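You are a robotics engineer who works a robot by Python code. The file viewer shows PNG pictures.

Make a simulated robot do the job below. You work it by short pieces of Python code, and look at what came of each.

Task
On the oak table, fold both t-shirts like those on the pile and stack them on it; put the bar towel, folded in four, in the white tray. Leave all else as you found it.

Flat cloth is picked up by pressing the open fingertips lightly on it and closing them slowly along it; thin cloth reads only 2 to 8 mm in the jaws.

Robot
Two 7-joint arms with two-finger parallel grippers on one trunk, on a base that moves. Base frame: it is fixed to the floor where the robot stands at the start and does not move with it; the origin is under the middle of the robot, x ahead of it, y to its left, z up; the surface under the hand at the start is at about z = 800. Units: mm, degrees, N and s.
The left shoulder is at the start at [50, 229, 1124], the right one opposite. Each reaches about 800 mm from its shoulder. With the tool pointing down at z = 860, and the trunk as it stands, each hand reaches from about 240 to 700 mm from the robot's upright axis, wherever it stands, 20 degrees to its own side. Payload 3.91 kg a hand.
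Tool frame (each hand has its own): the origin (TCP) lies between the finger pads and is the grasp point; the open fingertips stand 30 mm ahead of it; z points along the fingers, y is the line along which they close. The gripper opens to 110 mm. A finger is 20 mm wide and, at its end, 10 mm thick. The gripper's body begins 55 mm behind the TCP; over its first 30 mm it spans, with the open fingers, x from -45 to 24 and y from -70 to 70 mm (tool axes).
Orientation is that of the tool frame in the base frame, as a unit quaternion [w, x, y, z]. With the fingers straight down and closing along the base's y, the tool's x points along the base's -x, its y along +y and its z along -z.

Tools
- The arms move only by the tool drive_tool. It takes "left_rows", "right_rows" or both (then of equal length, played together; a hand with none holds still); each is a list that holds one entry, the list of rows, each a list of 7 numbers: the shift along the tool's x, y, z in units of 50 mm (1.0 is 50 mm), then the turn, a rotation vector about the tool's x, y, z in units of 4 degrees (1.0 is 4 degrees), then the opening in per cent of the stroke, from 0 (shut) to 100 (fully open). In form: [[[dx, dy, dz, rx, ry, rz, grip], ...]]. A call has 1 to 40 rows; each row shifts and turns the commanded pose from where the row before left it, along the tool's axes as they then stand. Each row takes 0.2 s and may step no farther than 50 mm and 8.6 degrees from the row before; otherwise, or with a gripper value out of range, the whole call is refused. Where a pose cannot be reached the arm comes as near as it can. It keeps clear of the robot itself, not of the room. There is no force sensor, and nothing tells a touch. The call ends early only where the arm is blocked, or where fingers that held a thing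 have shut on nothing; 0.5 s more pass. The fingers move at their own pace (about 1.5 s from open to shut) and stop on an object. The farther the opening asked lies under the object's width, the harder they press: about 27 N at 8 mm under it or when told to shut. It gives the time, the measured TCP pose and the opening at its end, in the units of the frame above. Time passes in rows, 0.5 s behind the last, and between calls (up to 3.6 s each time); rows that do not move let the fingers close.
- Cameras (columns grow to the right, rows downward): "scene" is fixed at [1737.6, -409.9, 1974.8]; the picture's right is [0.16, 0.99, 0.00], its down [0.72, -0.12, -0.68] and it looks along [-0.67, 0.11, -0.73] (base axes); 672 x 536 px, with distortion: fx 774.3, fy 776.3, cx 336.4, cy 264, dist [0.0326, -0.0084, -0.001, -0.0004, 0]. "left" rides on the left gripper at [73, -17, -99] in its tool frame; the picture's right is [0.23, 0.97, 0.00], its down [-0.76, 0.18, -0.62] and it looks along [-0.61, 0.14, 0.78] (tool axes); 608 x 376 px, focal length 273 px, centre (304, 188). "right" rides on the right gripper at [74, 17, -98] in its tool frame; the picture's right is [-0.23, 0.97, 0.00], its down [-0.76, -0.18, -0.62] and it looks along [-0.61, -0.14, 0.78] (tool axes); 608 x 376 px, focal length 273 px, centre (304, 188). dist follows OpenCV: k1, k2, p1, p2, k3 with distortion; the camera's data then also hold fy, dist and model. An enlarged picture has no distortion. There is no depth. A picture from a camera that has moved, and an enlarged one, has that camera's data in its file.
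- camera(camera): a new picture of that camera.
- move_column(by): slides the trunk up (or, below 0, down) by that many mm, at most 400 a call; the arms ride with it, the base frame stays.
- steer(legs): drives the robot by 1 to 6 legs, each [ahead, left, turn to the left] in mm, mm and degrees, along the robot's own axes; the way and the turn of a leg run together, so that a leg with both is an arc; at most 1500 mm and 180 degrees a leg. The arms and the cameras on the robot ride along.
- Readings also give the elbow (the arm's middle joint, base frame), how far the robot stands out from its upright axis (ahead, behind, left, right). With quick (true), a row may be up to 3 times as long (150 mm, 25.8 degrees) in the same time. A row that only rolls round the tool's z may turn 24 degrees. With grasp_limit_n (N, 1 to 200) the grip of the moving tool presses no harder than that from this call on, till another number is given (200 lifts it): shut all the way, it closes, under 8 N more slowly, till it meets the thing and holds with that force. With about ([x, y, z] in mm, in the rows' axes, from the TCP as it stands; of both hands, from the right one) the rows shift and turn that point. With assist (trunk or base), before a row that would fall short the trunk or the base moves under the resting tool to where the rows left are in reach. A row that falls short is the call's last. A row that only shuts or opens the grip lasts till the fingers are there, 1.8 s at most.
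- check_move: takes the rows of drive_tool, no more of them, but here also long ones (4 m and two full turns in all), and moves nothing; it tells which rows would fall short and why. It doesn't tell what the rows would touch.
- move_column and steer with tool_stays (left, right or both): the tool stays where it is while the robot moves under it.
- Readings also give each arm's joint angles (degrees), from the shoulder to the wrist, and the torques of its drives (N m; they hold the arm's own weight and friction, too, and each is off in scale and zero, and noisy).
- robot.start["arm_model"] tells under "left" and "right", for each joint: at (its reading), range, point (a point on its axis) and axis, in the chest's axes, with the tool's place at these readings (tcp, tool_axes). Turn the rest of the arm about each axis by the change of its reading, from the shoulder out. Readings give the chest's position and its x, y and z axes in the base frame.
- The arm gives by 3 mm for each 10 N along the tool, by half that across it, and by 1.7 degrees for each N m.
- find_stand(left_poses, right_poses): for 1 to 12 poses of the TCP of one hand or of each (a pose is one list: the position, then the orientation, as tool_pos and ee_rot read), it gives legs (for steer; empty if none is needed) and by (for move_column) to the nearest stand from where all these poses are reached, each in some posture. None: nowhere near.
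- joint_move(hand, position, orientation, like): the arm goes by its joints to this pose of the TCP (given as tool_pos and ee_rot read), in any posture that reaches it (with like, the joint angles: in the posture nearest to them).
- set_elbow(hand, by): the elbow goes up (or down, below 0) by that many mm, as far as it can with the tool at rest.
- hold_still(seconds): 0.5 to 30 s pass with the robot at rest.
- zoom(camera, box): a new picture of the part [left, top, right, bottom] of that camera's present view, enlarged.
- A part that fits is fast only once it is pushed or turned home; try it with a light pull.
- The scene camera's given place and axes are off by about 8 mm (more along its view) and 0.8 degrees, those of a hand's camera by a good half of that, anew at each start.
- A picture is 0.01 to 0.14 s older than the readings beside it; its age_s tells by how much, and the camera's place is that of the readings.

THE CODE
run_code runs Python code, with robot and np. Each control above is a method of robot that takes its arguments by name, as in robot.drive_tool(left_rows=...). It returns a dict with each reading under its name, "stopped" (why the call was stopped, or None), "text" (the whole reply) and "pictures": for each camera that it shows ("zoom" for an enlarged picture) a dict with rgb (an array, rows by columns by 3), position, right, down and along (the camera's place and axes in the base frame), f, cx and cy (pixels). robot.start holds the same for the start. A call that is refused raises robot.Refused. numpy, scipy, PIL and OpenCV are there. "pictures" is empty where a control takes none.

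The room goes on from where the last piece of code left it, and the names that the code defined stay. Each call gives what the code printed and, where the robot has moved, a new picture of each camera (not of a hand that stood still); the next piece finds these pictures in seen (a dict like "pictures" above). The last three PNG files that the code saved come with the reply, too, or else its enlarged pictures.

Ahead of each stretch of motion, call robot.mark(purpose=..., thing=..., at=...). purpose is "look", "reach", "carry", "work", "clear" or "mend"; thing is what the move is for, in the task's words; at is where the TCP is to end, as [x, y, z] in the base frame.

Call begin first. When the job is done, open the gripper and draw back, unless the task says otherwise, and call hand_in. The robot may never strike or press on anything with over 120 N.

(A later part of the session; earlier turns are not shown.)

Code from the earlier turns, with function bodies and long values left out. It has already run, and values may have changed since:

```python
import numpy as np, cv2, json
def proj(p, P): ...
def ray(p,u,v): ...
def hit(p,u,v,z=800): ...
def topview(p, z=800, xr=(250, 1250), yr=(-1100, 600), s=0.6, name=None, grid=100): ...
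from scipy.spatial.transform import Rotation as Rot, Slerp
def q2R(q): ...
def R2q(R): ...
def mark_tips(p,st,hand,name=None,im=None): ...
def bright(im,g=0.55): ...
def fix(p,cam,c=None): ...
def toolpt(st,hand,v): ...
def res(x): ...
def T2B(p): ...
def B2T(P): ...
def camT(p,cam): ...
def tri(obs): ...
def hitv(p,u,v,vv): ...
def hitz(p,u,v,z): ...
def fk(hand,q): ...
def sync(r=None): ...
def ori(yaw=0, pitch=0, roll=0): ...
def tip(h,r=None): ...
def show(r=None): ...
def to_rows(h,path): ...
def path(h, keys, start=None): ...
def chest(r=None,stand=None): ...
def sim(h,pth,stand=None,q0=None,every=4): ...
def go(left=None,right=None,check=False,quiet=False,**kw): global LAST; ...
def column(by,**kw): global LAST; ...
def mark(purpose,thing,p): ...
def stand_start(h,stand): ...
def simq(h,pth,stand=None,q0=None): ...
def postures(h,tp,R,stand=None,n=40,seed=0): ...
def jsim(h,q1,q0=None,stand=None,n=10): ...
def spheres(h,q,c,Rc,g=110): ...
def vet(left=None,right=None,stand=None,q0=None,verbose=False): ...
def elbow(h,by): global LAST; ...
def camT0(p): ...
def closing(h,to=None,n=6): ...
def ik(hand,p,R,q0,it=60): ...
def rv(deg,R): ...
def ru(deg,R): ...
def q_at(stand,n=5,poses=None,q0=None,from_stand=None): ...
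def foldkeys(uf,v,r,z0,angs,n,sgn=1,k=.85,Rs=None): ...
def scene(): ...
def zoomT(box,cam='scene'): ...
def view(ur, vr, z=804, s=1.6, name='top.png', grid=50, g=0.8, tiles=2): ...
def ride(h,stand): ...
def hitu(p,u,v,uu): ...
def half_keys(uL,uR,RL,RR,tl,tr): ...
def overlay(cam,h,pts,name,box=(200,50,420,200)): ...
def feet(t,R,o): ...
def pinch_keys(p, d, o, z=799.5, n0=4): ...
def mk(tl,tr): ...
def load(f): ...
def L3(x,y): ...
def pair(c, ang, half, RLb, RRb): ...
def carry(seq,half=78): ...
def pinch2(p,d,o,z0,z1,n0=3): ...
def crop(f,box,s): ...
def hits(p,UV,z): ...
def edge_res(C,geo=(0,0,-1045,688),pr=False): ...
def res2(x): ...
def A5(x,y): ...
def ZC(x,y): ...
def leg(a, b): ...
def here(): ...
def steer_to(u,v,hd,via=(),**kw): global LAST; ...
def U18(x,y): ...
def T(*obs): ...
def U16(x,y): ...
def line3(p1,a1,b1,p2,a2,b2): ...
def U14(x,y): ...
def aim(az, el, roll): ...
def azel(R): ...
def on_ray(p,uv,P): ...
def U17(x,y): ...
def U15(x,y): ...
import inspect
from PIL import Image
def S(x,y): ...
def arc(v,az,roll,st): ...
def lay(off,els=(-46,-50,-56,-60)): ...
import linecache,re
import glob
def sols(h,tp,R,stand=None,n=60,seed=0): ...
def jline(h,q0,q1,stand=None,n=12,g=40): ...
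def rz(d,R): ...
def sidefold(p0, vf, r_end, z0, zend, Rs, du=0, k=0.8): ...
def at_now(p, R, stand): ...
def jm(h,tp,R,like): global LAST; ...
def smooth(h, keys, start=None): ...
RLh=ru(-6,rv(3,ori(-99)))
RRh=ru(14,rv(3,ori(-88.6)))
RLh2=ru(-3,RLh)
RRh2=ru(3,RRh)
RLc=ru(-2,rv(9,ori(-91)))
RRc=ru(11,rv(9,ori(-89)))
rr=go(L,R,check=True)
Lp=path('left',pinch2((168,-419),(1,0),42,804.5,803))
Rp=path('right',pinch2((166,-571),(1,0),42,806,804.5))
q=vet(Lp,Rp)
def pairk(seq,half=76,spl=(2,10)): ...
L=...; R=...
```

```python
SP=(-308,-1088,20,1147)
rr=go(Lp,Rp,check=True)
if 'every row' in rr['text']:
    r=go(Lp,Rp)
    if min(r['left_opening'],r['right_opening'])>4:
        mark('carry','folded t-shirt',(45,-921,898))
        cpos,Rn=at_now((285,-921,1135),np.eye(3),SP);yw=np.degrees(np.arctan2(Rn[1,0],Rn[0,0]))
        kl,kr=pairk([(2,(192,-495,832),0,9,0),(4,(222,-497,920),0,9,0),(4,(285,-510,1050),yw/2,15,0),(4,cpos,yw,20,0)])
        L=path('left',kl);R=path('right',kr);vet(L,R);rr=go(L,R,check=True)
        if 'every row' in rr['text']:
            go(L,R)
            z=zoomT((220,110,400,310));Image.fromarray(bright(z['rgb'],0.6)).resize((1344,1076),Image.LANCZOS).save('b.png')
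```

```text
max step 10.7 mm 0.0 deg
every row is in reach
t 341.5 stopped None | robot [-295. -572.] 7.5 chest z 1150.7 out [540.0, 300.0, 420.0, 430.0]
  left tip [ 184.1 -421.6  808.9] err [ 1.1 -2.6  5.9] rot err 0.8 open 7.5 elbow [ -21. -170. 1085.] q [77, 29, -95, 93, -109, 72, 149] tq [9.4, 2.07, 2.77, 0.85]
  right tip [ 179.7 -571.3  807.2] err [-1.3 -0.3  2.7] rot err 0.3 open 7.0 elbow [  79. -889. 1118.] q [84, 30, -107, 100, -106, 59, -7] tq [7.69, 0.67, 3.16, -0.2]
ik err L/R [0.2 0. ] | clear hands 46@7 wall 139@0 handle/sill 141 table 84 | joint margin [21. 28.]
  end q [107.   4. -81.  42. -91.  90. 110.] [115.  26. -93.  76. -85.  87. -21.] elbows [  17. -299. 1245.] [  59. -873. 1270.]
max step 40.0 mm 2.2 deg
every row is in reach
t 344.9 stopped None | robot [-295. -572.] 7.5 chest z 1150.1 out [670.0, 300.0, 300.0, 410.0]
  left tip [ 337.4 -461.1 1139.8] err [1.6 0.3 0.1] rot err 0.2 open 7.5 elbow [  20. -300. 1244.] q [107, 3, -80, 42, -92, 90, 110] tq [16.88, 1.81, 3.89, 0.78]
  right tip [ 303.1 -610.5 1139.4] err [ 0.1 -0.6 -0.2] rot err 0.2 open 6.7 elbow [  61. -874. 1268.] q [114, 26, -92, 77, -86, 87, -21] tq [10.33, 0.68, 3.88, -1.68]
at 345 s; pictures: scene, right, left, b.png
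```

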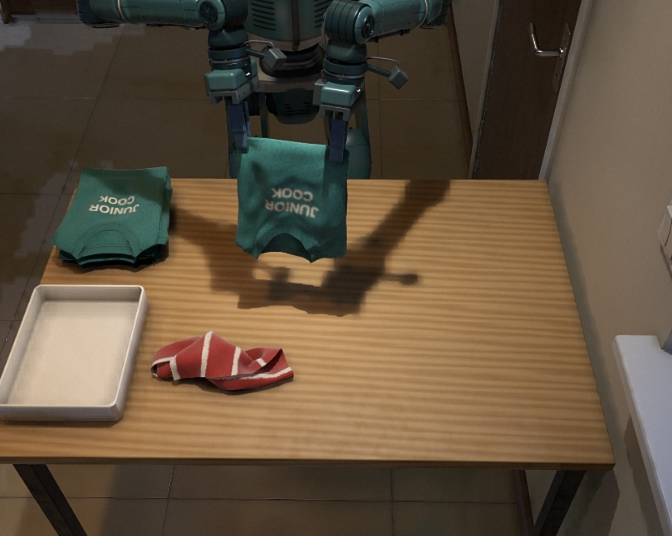

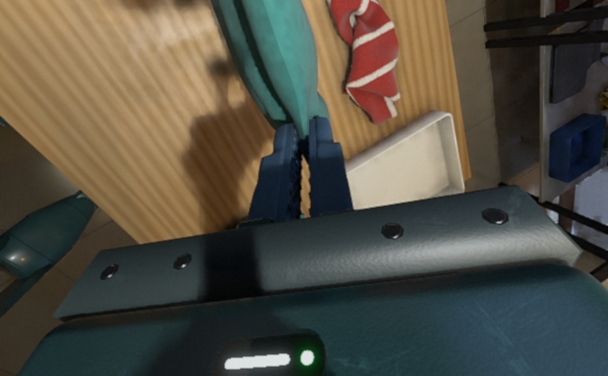

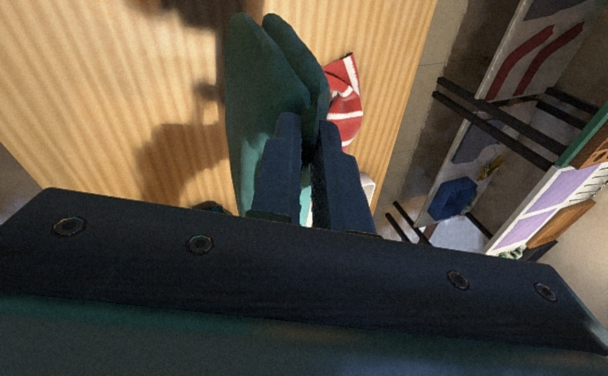

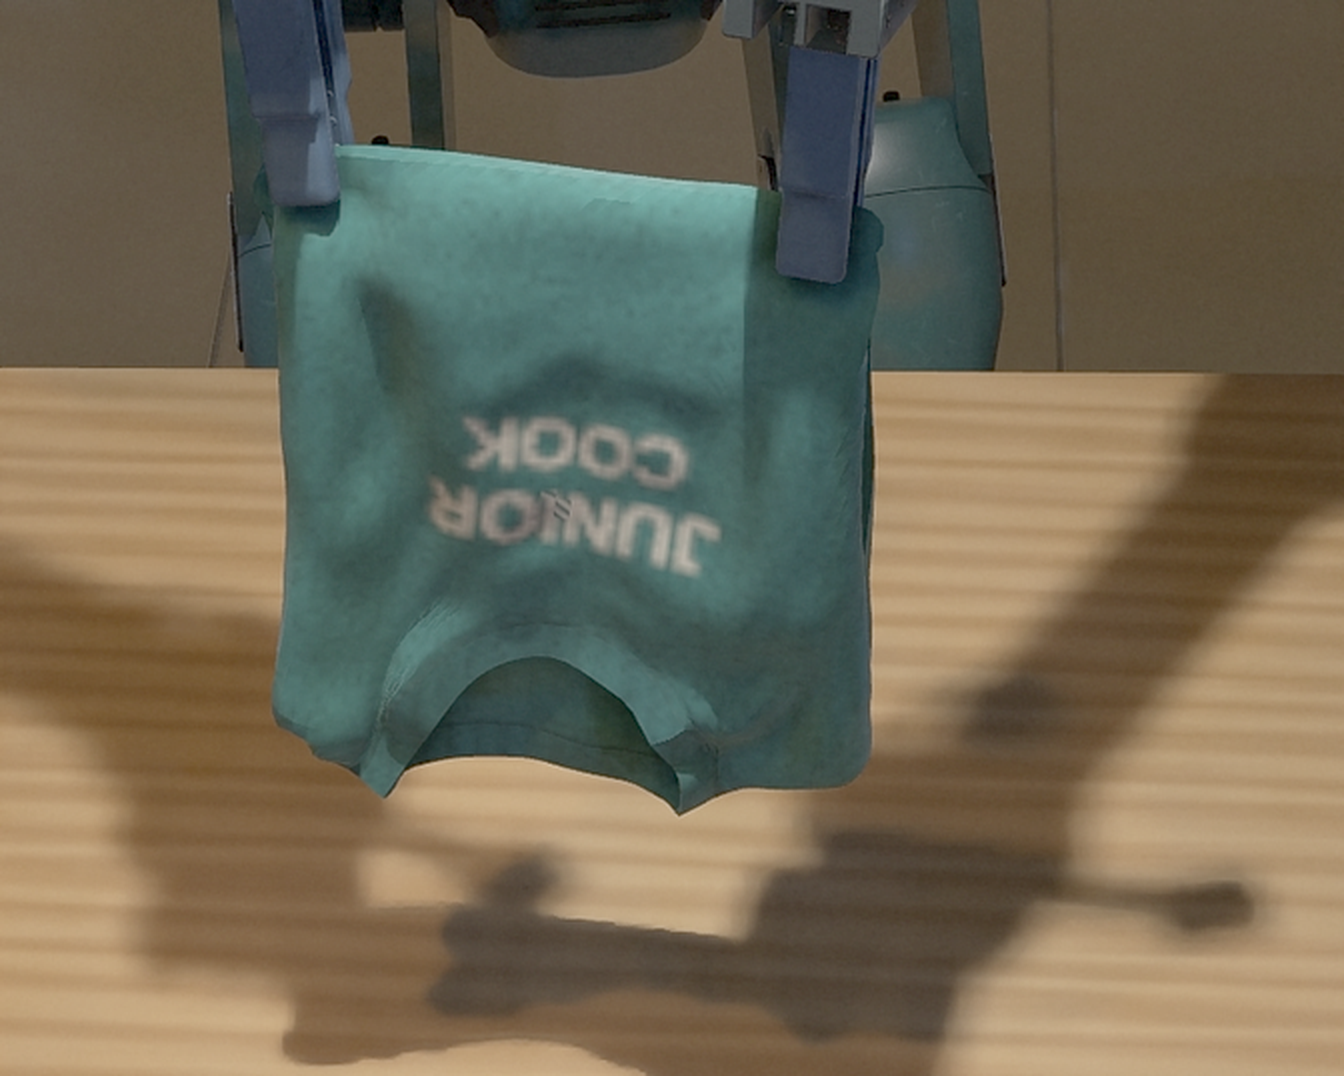

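```python
r=steer_to(*SP[:3])
z=zoomT((20,90,220,290));Image.fromarray(bright(z['rgb'],0.6)).resize((1344,1076),Image.LANCZOS).save('b.png')
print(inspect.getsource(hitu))
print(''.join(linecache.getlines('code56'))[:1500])
```

```text
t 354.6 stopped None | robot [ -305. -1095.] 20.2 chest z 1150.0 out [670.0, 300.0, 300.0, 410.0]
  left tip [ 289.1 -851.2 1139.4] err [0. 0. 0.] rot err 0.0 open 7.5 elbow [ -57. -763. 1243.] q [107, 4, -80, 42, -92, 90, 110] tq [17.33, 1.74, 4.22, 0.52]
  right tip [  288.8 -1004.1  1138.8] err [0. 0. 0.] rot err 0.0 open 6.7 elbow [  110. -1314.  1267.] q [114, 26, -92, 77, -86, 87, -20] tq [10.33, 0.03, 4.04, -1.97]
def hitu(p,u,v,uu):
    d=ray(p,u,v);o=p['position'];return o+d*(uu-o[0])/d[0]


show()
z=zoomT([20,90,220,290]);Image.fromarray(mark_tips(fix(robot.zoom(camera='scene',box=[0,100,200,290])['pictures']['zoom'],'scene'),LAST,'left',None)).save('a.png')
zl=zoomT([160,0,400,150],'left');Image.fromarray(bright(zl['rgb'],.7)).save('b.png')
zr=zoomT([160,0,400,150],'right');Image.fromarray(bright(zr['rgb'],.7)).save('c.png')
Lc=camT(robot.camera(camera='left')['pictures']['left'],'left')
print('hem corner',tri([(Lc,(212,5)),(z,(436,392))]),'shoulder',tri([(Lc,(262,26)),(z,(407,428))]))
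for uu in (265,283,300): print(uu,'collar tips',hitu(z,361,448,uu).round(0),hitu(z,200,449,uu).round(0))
at 355 s; pictures: scene, right, left, b.png
```

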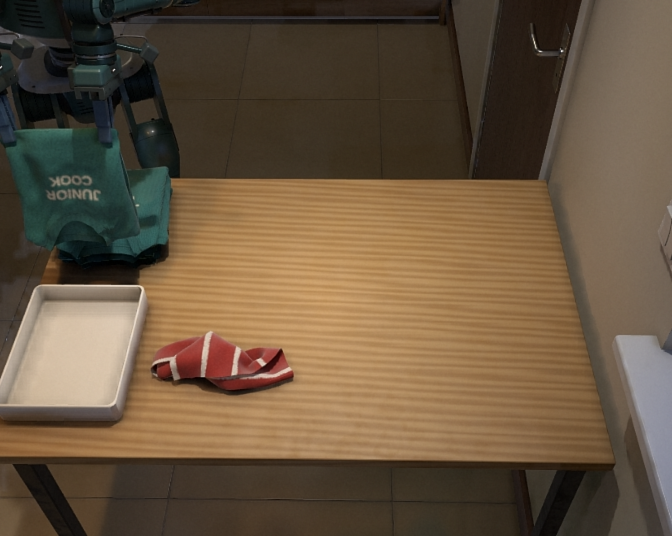

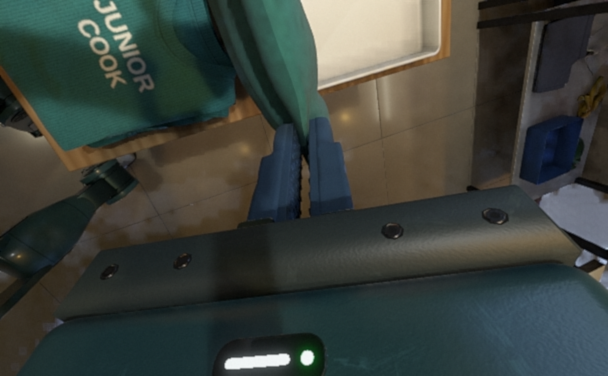

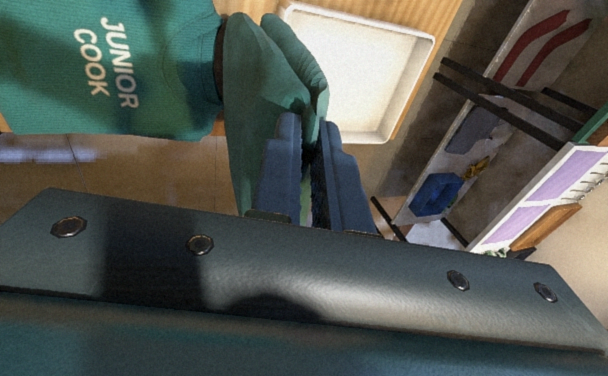

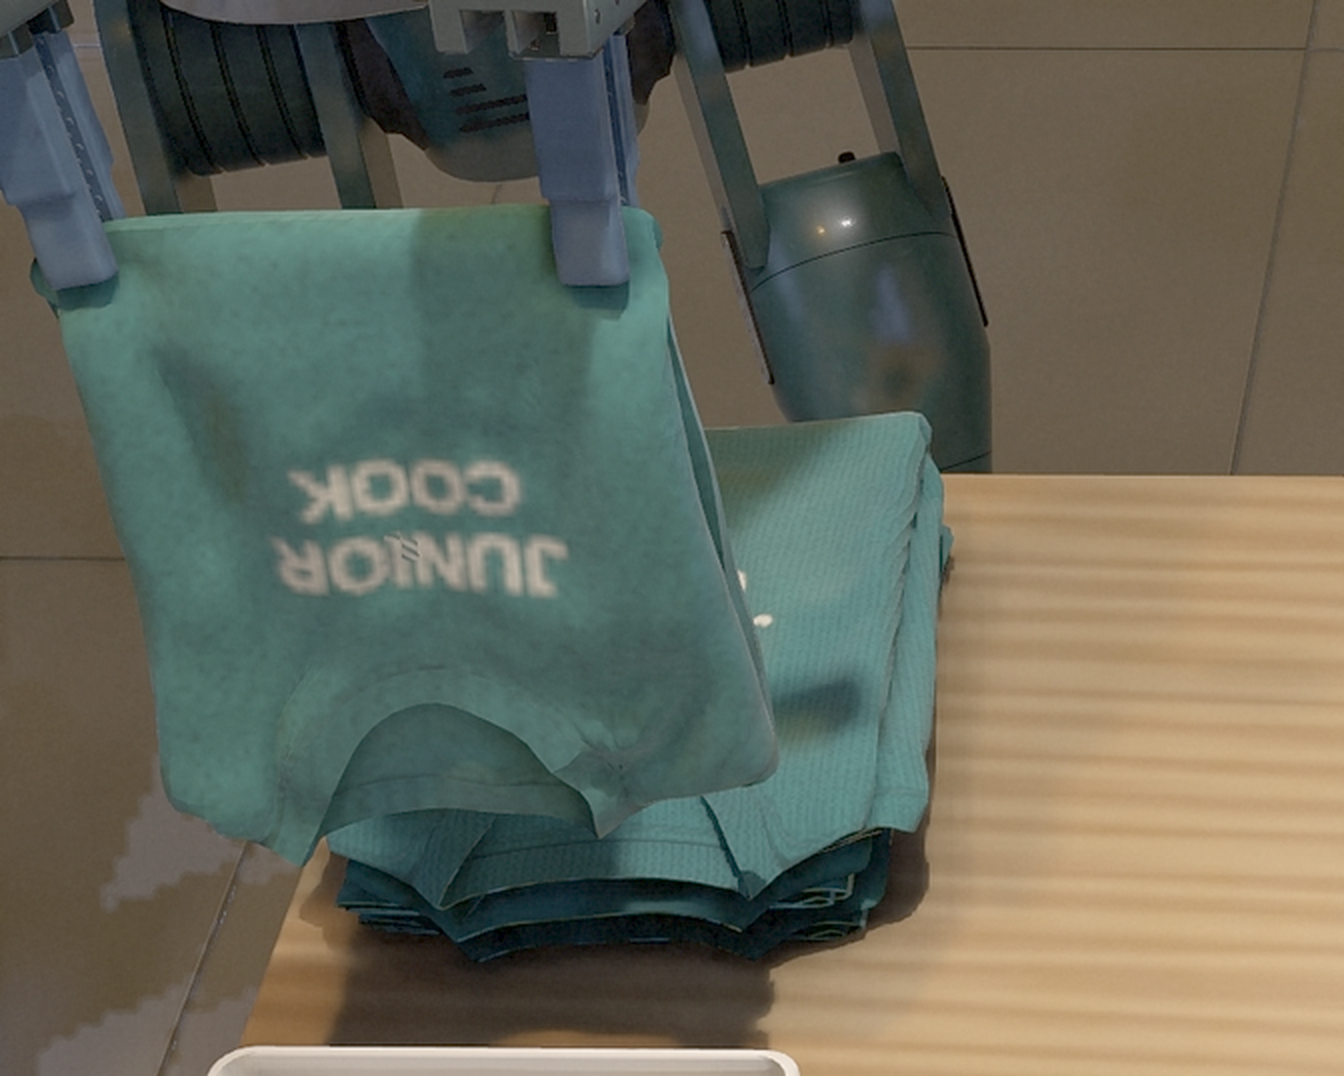

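```python
show()
z=zoomT((20,90,220,290));Image.fromarray(bright(z['rgb'],0.6)).resize((1344,1076),Image.LANCZOS).save('a.png')
zl=zoomT((30,0,350,170),'left');Image.fromarray(bright(zl['rgb'],0.6)).resize((1216,752),Image.LANCZOS).save('b.png')
zr=zoomT((0,0,330,200),'right');Image.fromarray(bright(zr['rgb'],0.6)).resize((1216,752),Image.LANCZOS).save('c.png')
print(z['rgb'].shape,zl['rgb'].shape,zr['rgb'].shape)
for uu in (280,295,310): print(uu,hitu(z,600/2,836/2,uu).round(),hitu(z,305/2,865/2,uu).round())
```

```text
t 354.6 stopped None | robot [ -305. -1095.] 20.2 chest z 1150.0 out [670.0, 300.0, 300.0, 410.0]
  left tip [ 289.1 -851.2 1139.4] err [0. 0. 0.] rot err 0.0 open 7.5 elbow [ -57. -763. 1243.] q [107, 4, -80, 42, -92, 90, 110] tq [17.33, 1.74, 4.22, 0.52]
  right tip [  288.8 -1004.1  1138.8] err [0. 0. 0.] rot err 0.0 open 6.7 elbow [  110. -1314.  1267.] q [114, 26, -92, 77, -86, 87, -20] tq [10.33, 0.03, 4.04, -1.97]
(538, 672, 3) (376, 608, 3) (376, 608, 3)
280 [ 280. -903.  876.] [  280. -1015.   860.]
295 [ 295. -897.  892.] [  295. -1006.   876.]
310 [ 310. -890.  908.] [ 310. -998.  892.]
at 355 s; pictures: a.png, b.png, c.png
```

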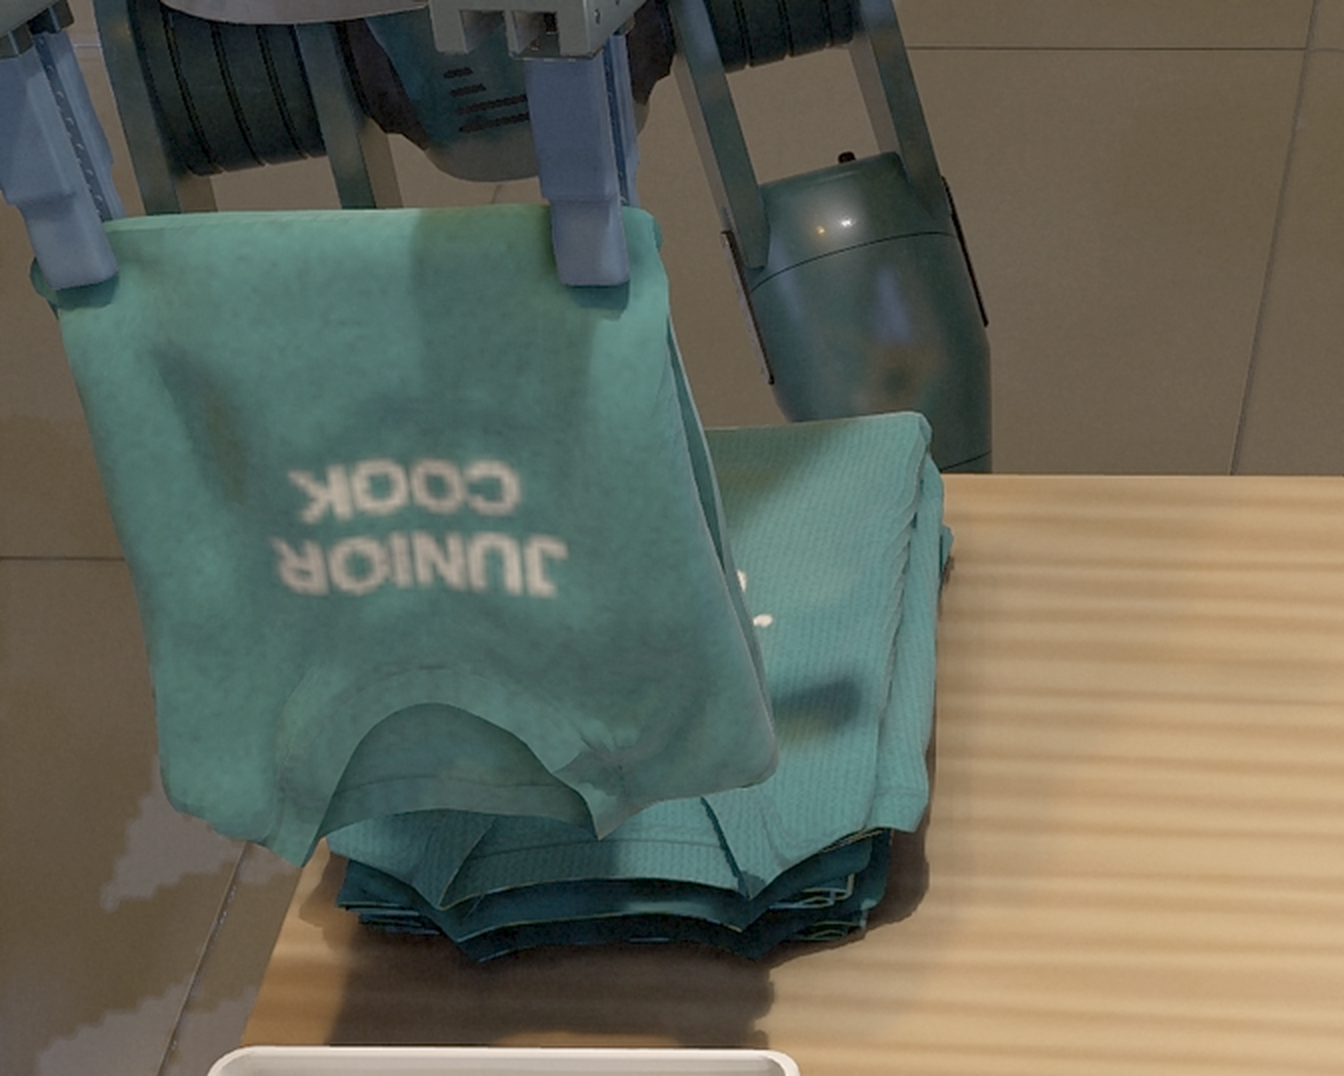

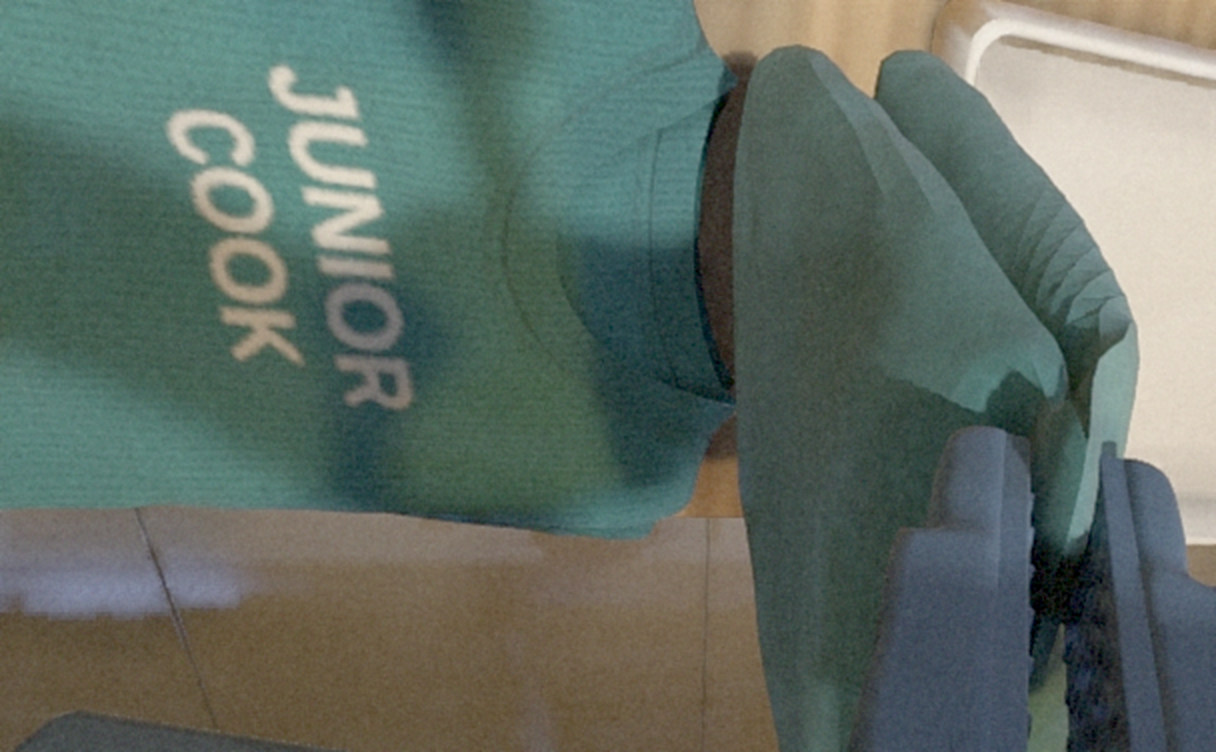

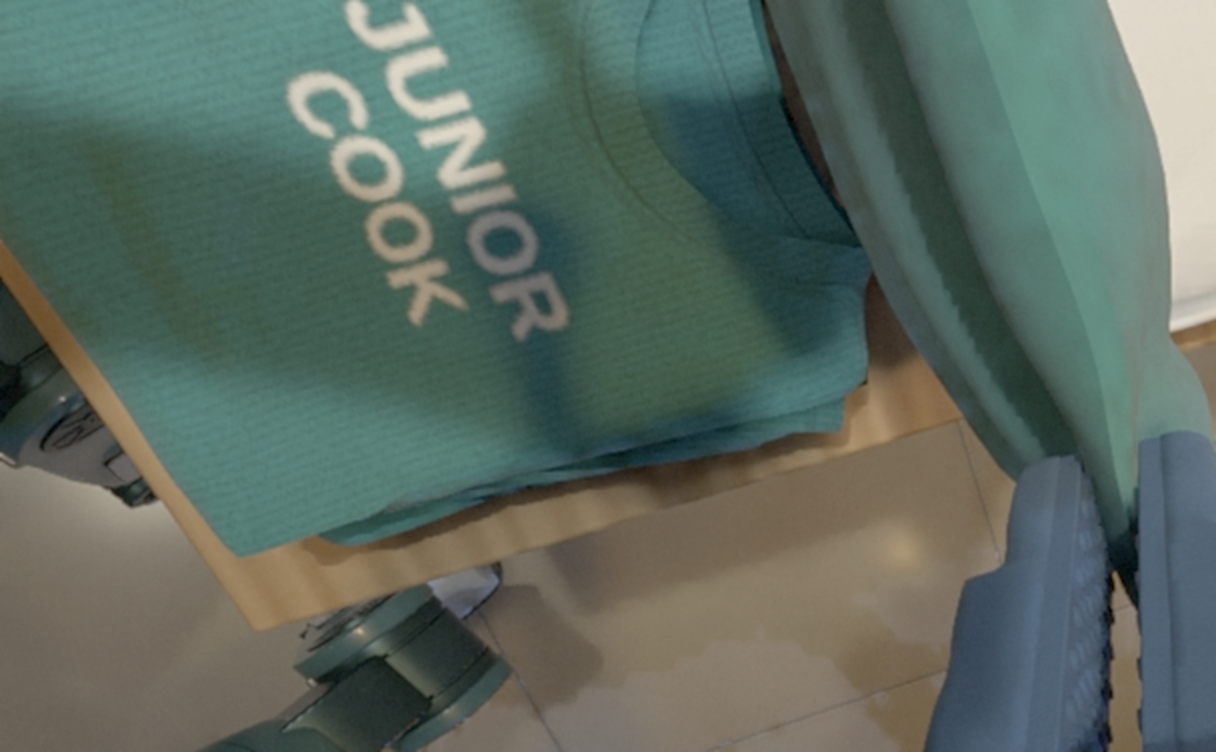

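```python
H=lambda x,y:(x/2,y/2)
for n,o in [('K',[(zl,H(300,363)),(zr,H(463,310))]),('J',[(zl,H(275,72)),(zr,H(352,8)),(z,H(765,620))]),('collarR',[(zl,H(735,405)),(zr,H(862,245)),(z,H(443,908))]),('collarL',[(zl,H(737,75)),(z,H(750,898))]),('shoulder hanging',[(zl,H(910,52)),(z,H(772,775))])]:
    print(n,end=' ');T(*o)
print('near right corner',[hit(zr,*H(237,555),zz).round() for zz in (850,860,870)])
print('near left corner',[hit(z,*H(920,412),zz).round() for zz in (850,860,870,880)])
print('table corner',hit(zr,*H(255,630),802).round())
print('hem corner hanging',[hit(zl,*H(790,48),zz).round() for zz in (900,915,930)])
```

```text
K [ 149.  -958.2  882.4] [0.1 0.1]
J [ 156.5 -873.7  866.9] [4.2 0.3 3.9]
collarR [ 285.3 -972.7  847.8] [8.6 4.6 6.8]
collarL [ 285.2 -857.8  850. ] [4. 4.]
shoulder hanging [ 316.4 -825.5  945.5] [4.6 4.6]
near right corner [array([   31., -1015.,   850.]), array([   37., -1014.,   860.]), array([   42., -1013.,   870.])]
near left corner [array([  16., -837.,  850.]), array([  28., -833.,  860.]), array([  40., -829.,  870.]), array([  51., -826.,  880.])]
table corner [   -5. -1052.   802.]
hem corner hanging [array([ 294., -842.,  900.]), array([ 292., -840.,  915.]), array([ 289., -837.,  930.])]
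at 355 s; pictures: none, as the robot has not moved
```

```python
seq=[(4,(288,-919,1070),0,20,0),(2,(260,-919,1048),0,20,0),(2,(214,-920,1021),0,22,0),(3,(150,-921,971),0,24,0),(3,(97,-922,919),0,26,0),(2,(70,-923,888),0,27,0),(2,(62,-923,878),0,27,0)]
kl,kr=pairk(seq,half=76.5)
L=path('left',kl);R=path('right',kr);vet(L,R);rr=go(L,R,check=True)
if 'every row' in rr['text']:
    go(L,R)
    z=zoomT((30,140,210,290));Image.fromarray(bright(z['rgb'],0.6)).resize((1344,1076),Image.LANCZOS).save('a.png')
```

```text
ik err L/R [0.2 0.2] | clear hands 47@0 wall 586@17 handle/sill 524 table 124 | joint margin [17. 16.]
  end q [  47.   41.  -58.  127. -136.   89.  139.] [  95.   19. -111.  128. -126.   83.   44.] elbows [-226. -621.  989.] [  132. -1267.  1168.]
max step 28.6 mm 1.0 deg
every row is in reach
t 359.9 stopped None | robot [ -305. -1095.] 20.2 chest z 1151.9 out [450.0, 300.0, 500.0, 380.0]
  left tip [  60.7 -846.1  878.4] err [-1.3  0.4  0.4] rot err 0.1 open 7.5 elbow [-200. -587. 1108.] q [79, 47, -95, 127, -127, 70, 156] tq [10.42, 1.59, 5.53, 2.41]
  right tip [   61.  -1000.    878.8] err [-1.  -0.5  0.8] rot err 0.1 open 6.7 elbow [  132. -1267.  1167.] q [94, 19, -111, 128, -126, 83, 44] tq [7.95, 0.0, 3.71, 0.56]
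at 360 s; pictures: scene, right, left, a.png
```

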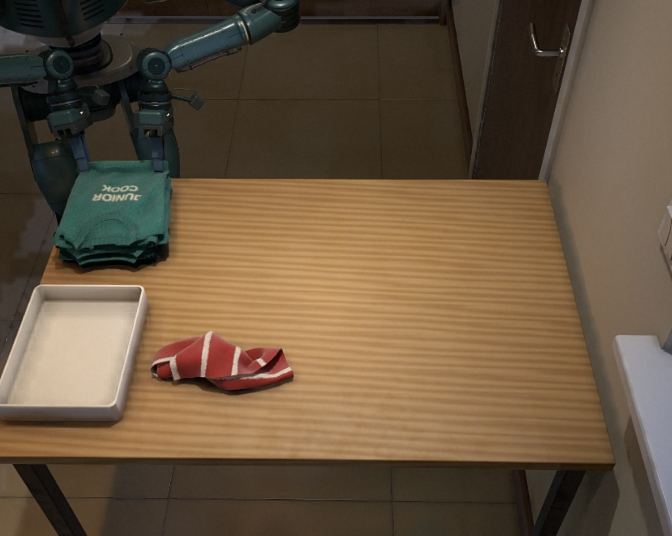

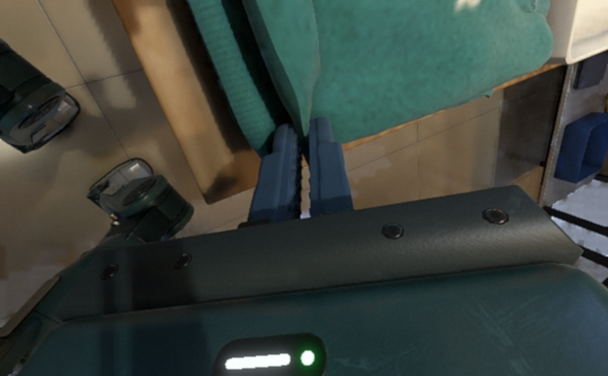

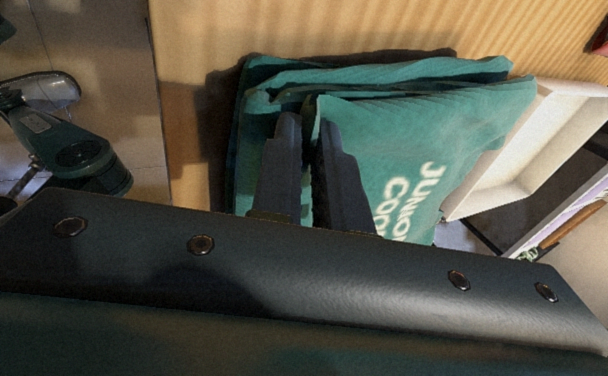

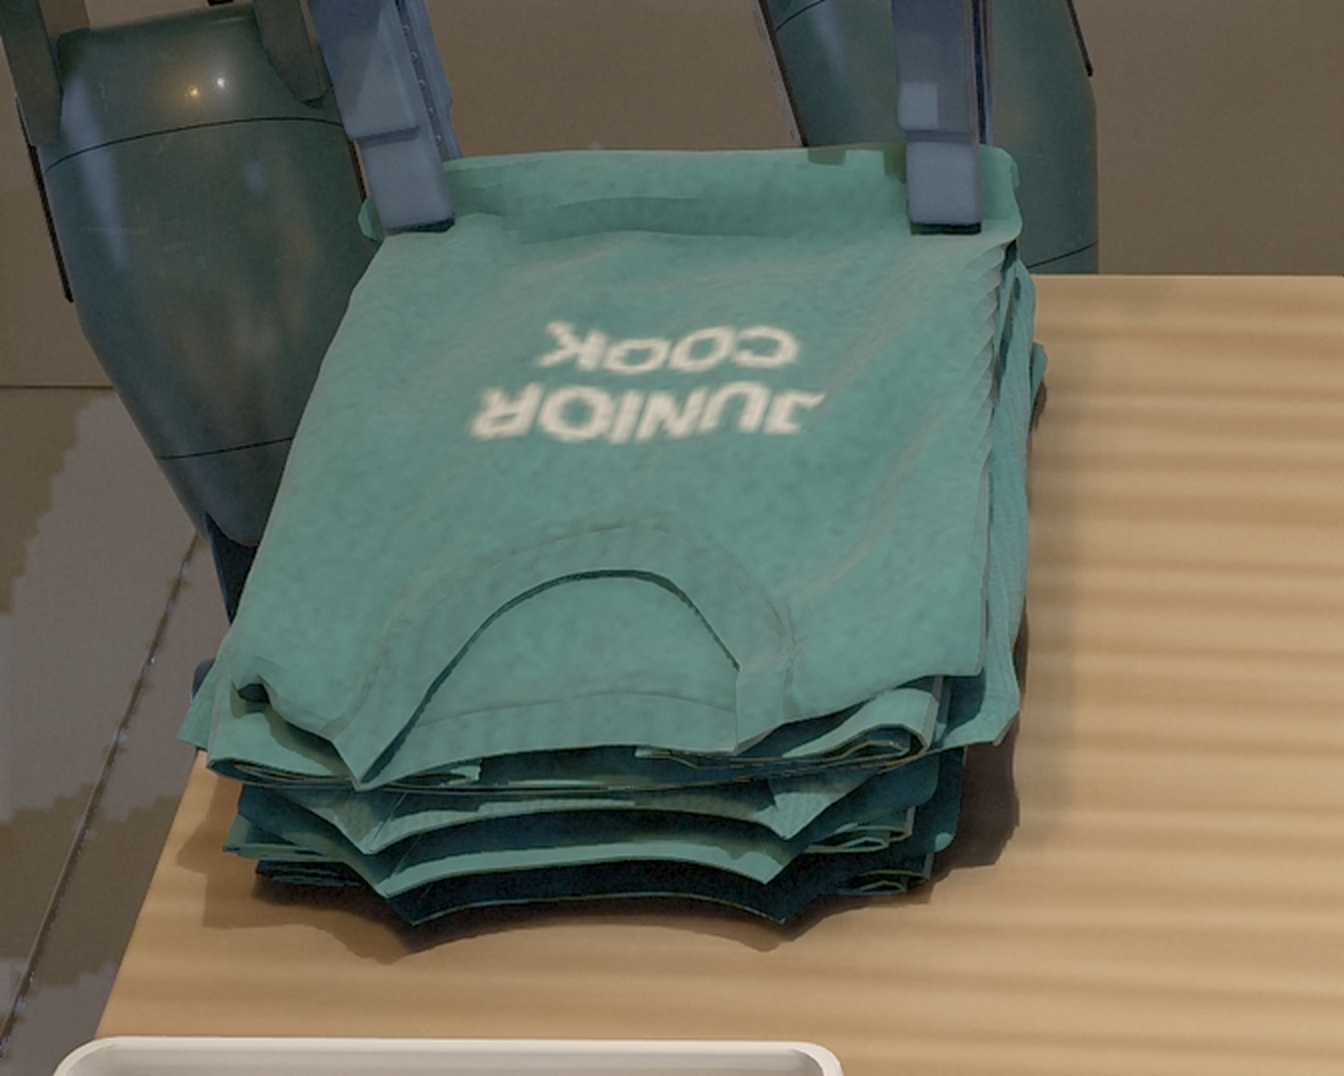

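```python
show()
mark('clear','folded t-shirt',(20,-923,990))
seq=[(1,(62,-923,884),0,27,0),(3,(52,-923,890),0,24,32),(4,(17,-923,887),0,16,38),(4,(16,-921,960),0,12,45)]
kl,kr=pairk(seq,half=76.5)
L=path('left',kl);R=path('right',kr);vet(L,R);rr=go(L,R,check=True)
if 'every row' in rr['text']:
    go(L,R)
    z=zoomT((30,140,210,290));Image.fromarray(bright(z['rgb'],0.6)).resize((1344,1076),Image.LANCZOS).save('a.png')
    zl=zoomT((200,0,608,250),'left');Image.fromarray(bright(zl['rgb'],.6)).resize((1216,752),Image.LANCZOS).save('b.png')
```

```text
t 359.9 stopped None | robot [ -305. -1095.] 20.2 chest z 1151.9 out [450.0, 300.0, 500.0, 380.0]
  left tip [  60.7 -846.1  878.4] err [-1.3  0.4  0.4] rot err 0.1 open 7.5 elbow [-200. -587. 1108.] q [79, 47, -95, 127, -127, 70, 156] tq [10.42, 1.59, 5.53, 2.41]
  right tip [   61.  -1000.    878.8] err [-1.  -0.5  0.8] rot err 0.1 open 6.7 elbow [  132. -1267.  1167.] q [94, 19, -111, 128, -126, 83, 44] tq [7.95, 0.0, 3.71, 0.56]
ik err L/R [0.2 0.2] | clear hands 48@1 wall 554@11 handle/sill 497 table 130 | joint margin [14. 14.]
  end q [ 82.  46. -76. 127. -99.  92. 149.] [101.  23. -95. 129. -98.  82.  37.] elbows [-192. -589. 1123.] [  129. -1290.  1204.]
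max step 27.1 mm 2.0 deg
every row is in reach
t 364.3 stopped None | robot [ -305. -1095.] 20.2 chest z 1149.6 out [430.0, 300.0, 500.0, 390.0]
  left tip [  14.3 -843.5  960.6] err [-1.7  1.   0.6] rot err 0.2 open 45.8 elbow [-196. -585. 1158.] q [92, 47, -87, 127, -95, 85, 150] tq [10.64, -0.1, 5.49, 0.48]
  right tip [  15.2 -998.2  960.9] err [-0.8 -0.7  0.9] rot err 0.2 open 43.2 elbow [  128. -1289.  1205.] q [101, 23, -95, 129, -98, 83, 37] tq [7.26, 0.17, 3.64, -1.19]
at 364 s; pictures: scene, right, left, a.png, b.png
```

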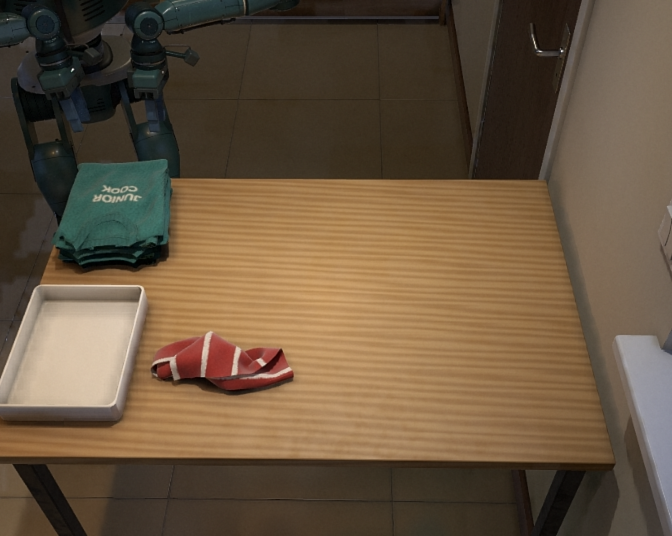

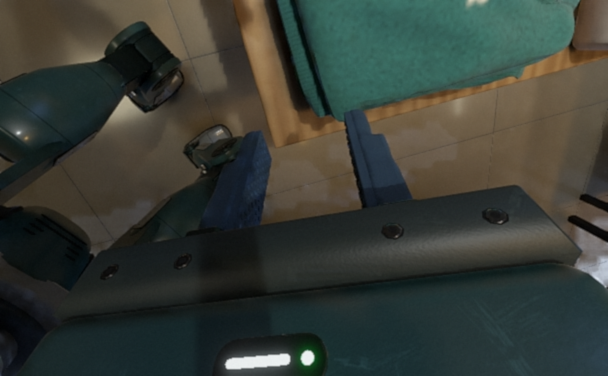

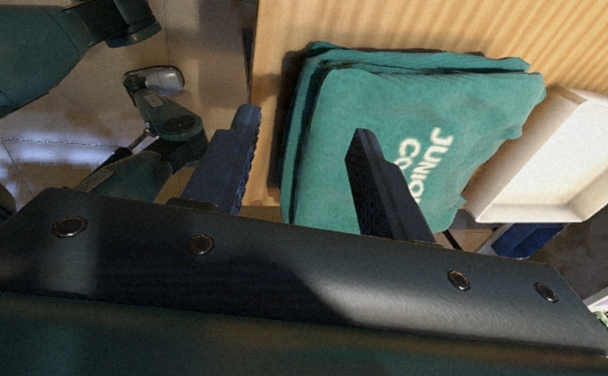

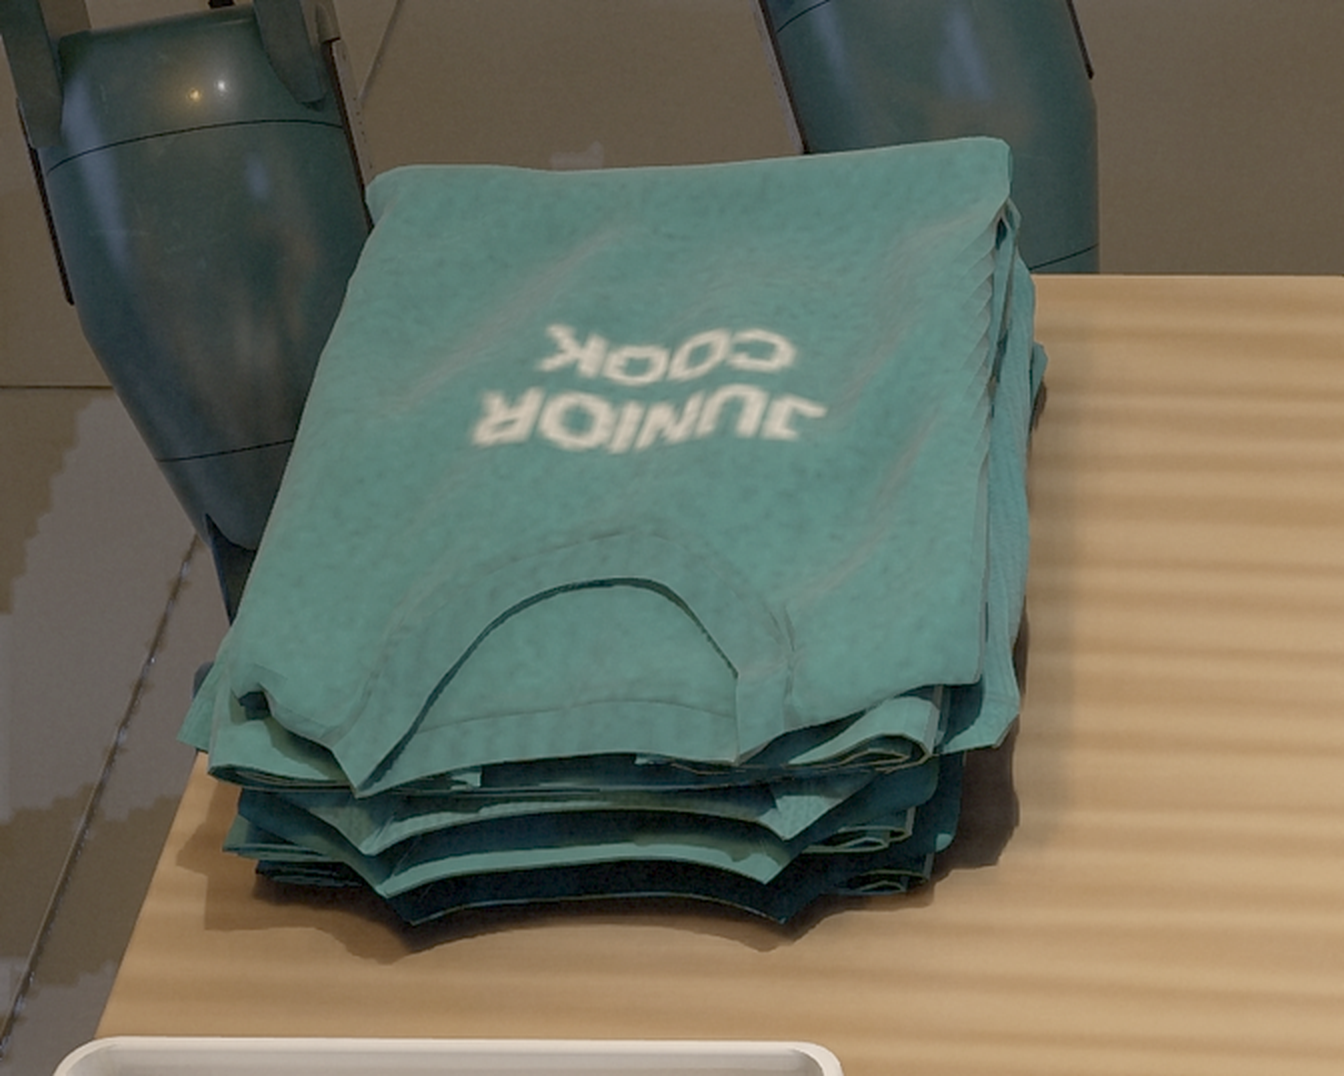

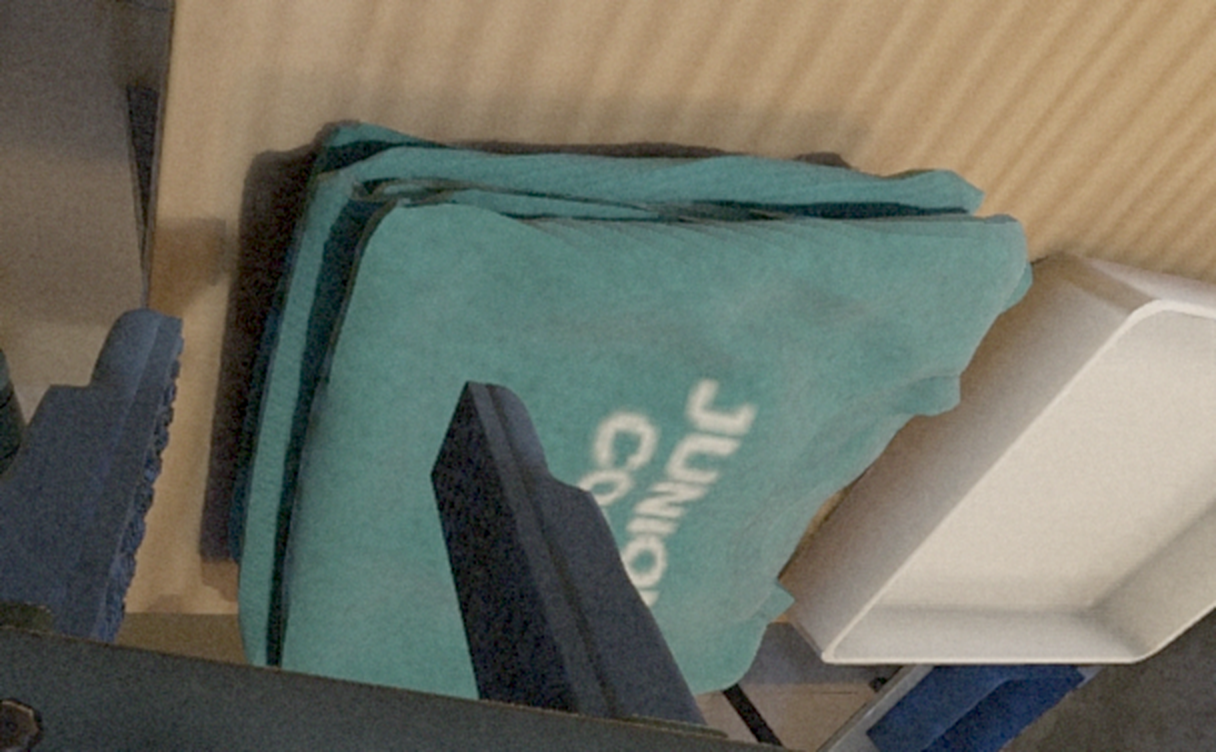

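```python
t1=zoomT((140,320,230,400));Image.fromarray(bright(t1['rgb'],0.6)).resize((1344,1076),Image.LANCZOS).save('a.png')
t2=zoomT((210,320,300,400));Image.fromarray(bright(t2['rgb'],0.6)).resize((1344,1076),Image.LANCZOS).save('b.png')
fs=sorted(glob.glob('pics/*_left.png')+glob.glob('pics/*_right.png'))
sc=[]
for f in fs:
    im=np.array(Image.open(f).convert('RGB')).astype(int)
    m=(im[...,0]>1.55*im[...,1])&(im[...,0]>1.45*im[...,2])&(im[...,0]>90)&(abs(im[...,1]-im[...,2])<22)
    sc.append((m.sum(),f))
sc.sort(reverse=True);print(sc[:12])
ims=[bright(np.array(Image.open(f).convert('RGB')),0.8) for _,f in sc[:8]]
Image.fromarray(np.vstack([np.hstack(ims[i:i+2]) for i in range(0,8,2)])).save('c.png')
```

```text
[(np.int64(18609), 'pics/420_left.png'), (np.int64(18542), 'pics/366_right.png'), (np.int64(17626), 'pics/364_right.png'), (np.int64(16871), 'pics/064_right.png'), (np.int64(16733), 'pics/345_right.png'), (np.int64(14478), 'pics/408_left.png'), (np.int64(14469), 'pics/410_left.png'), (np.int64(13146), 'pics/429_left.png'), (np.int64(11510), 'pics/462_right.png'), (np.int64(8832), 'pics/358_right.png'), (np.int64(8751), 'pics/361_right.png'), (np.int64(7477), 'pics/470_right.png')]
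at 364 s; pictures: a.png, b.png, c.png
```

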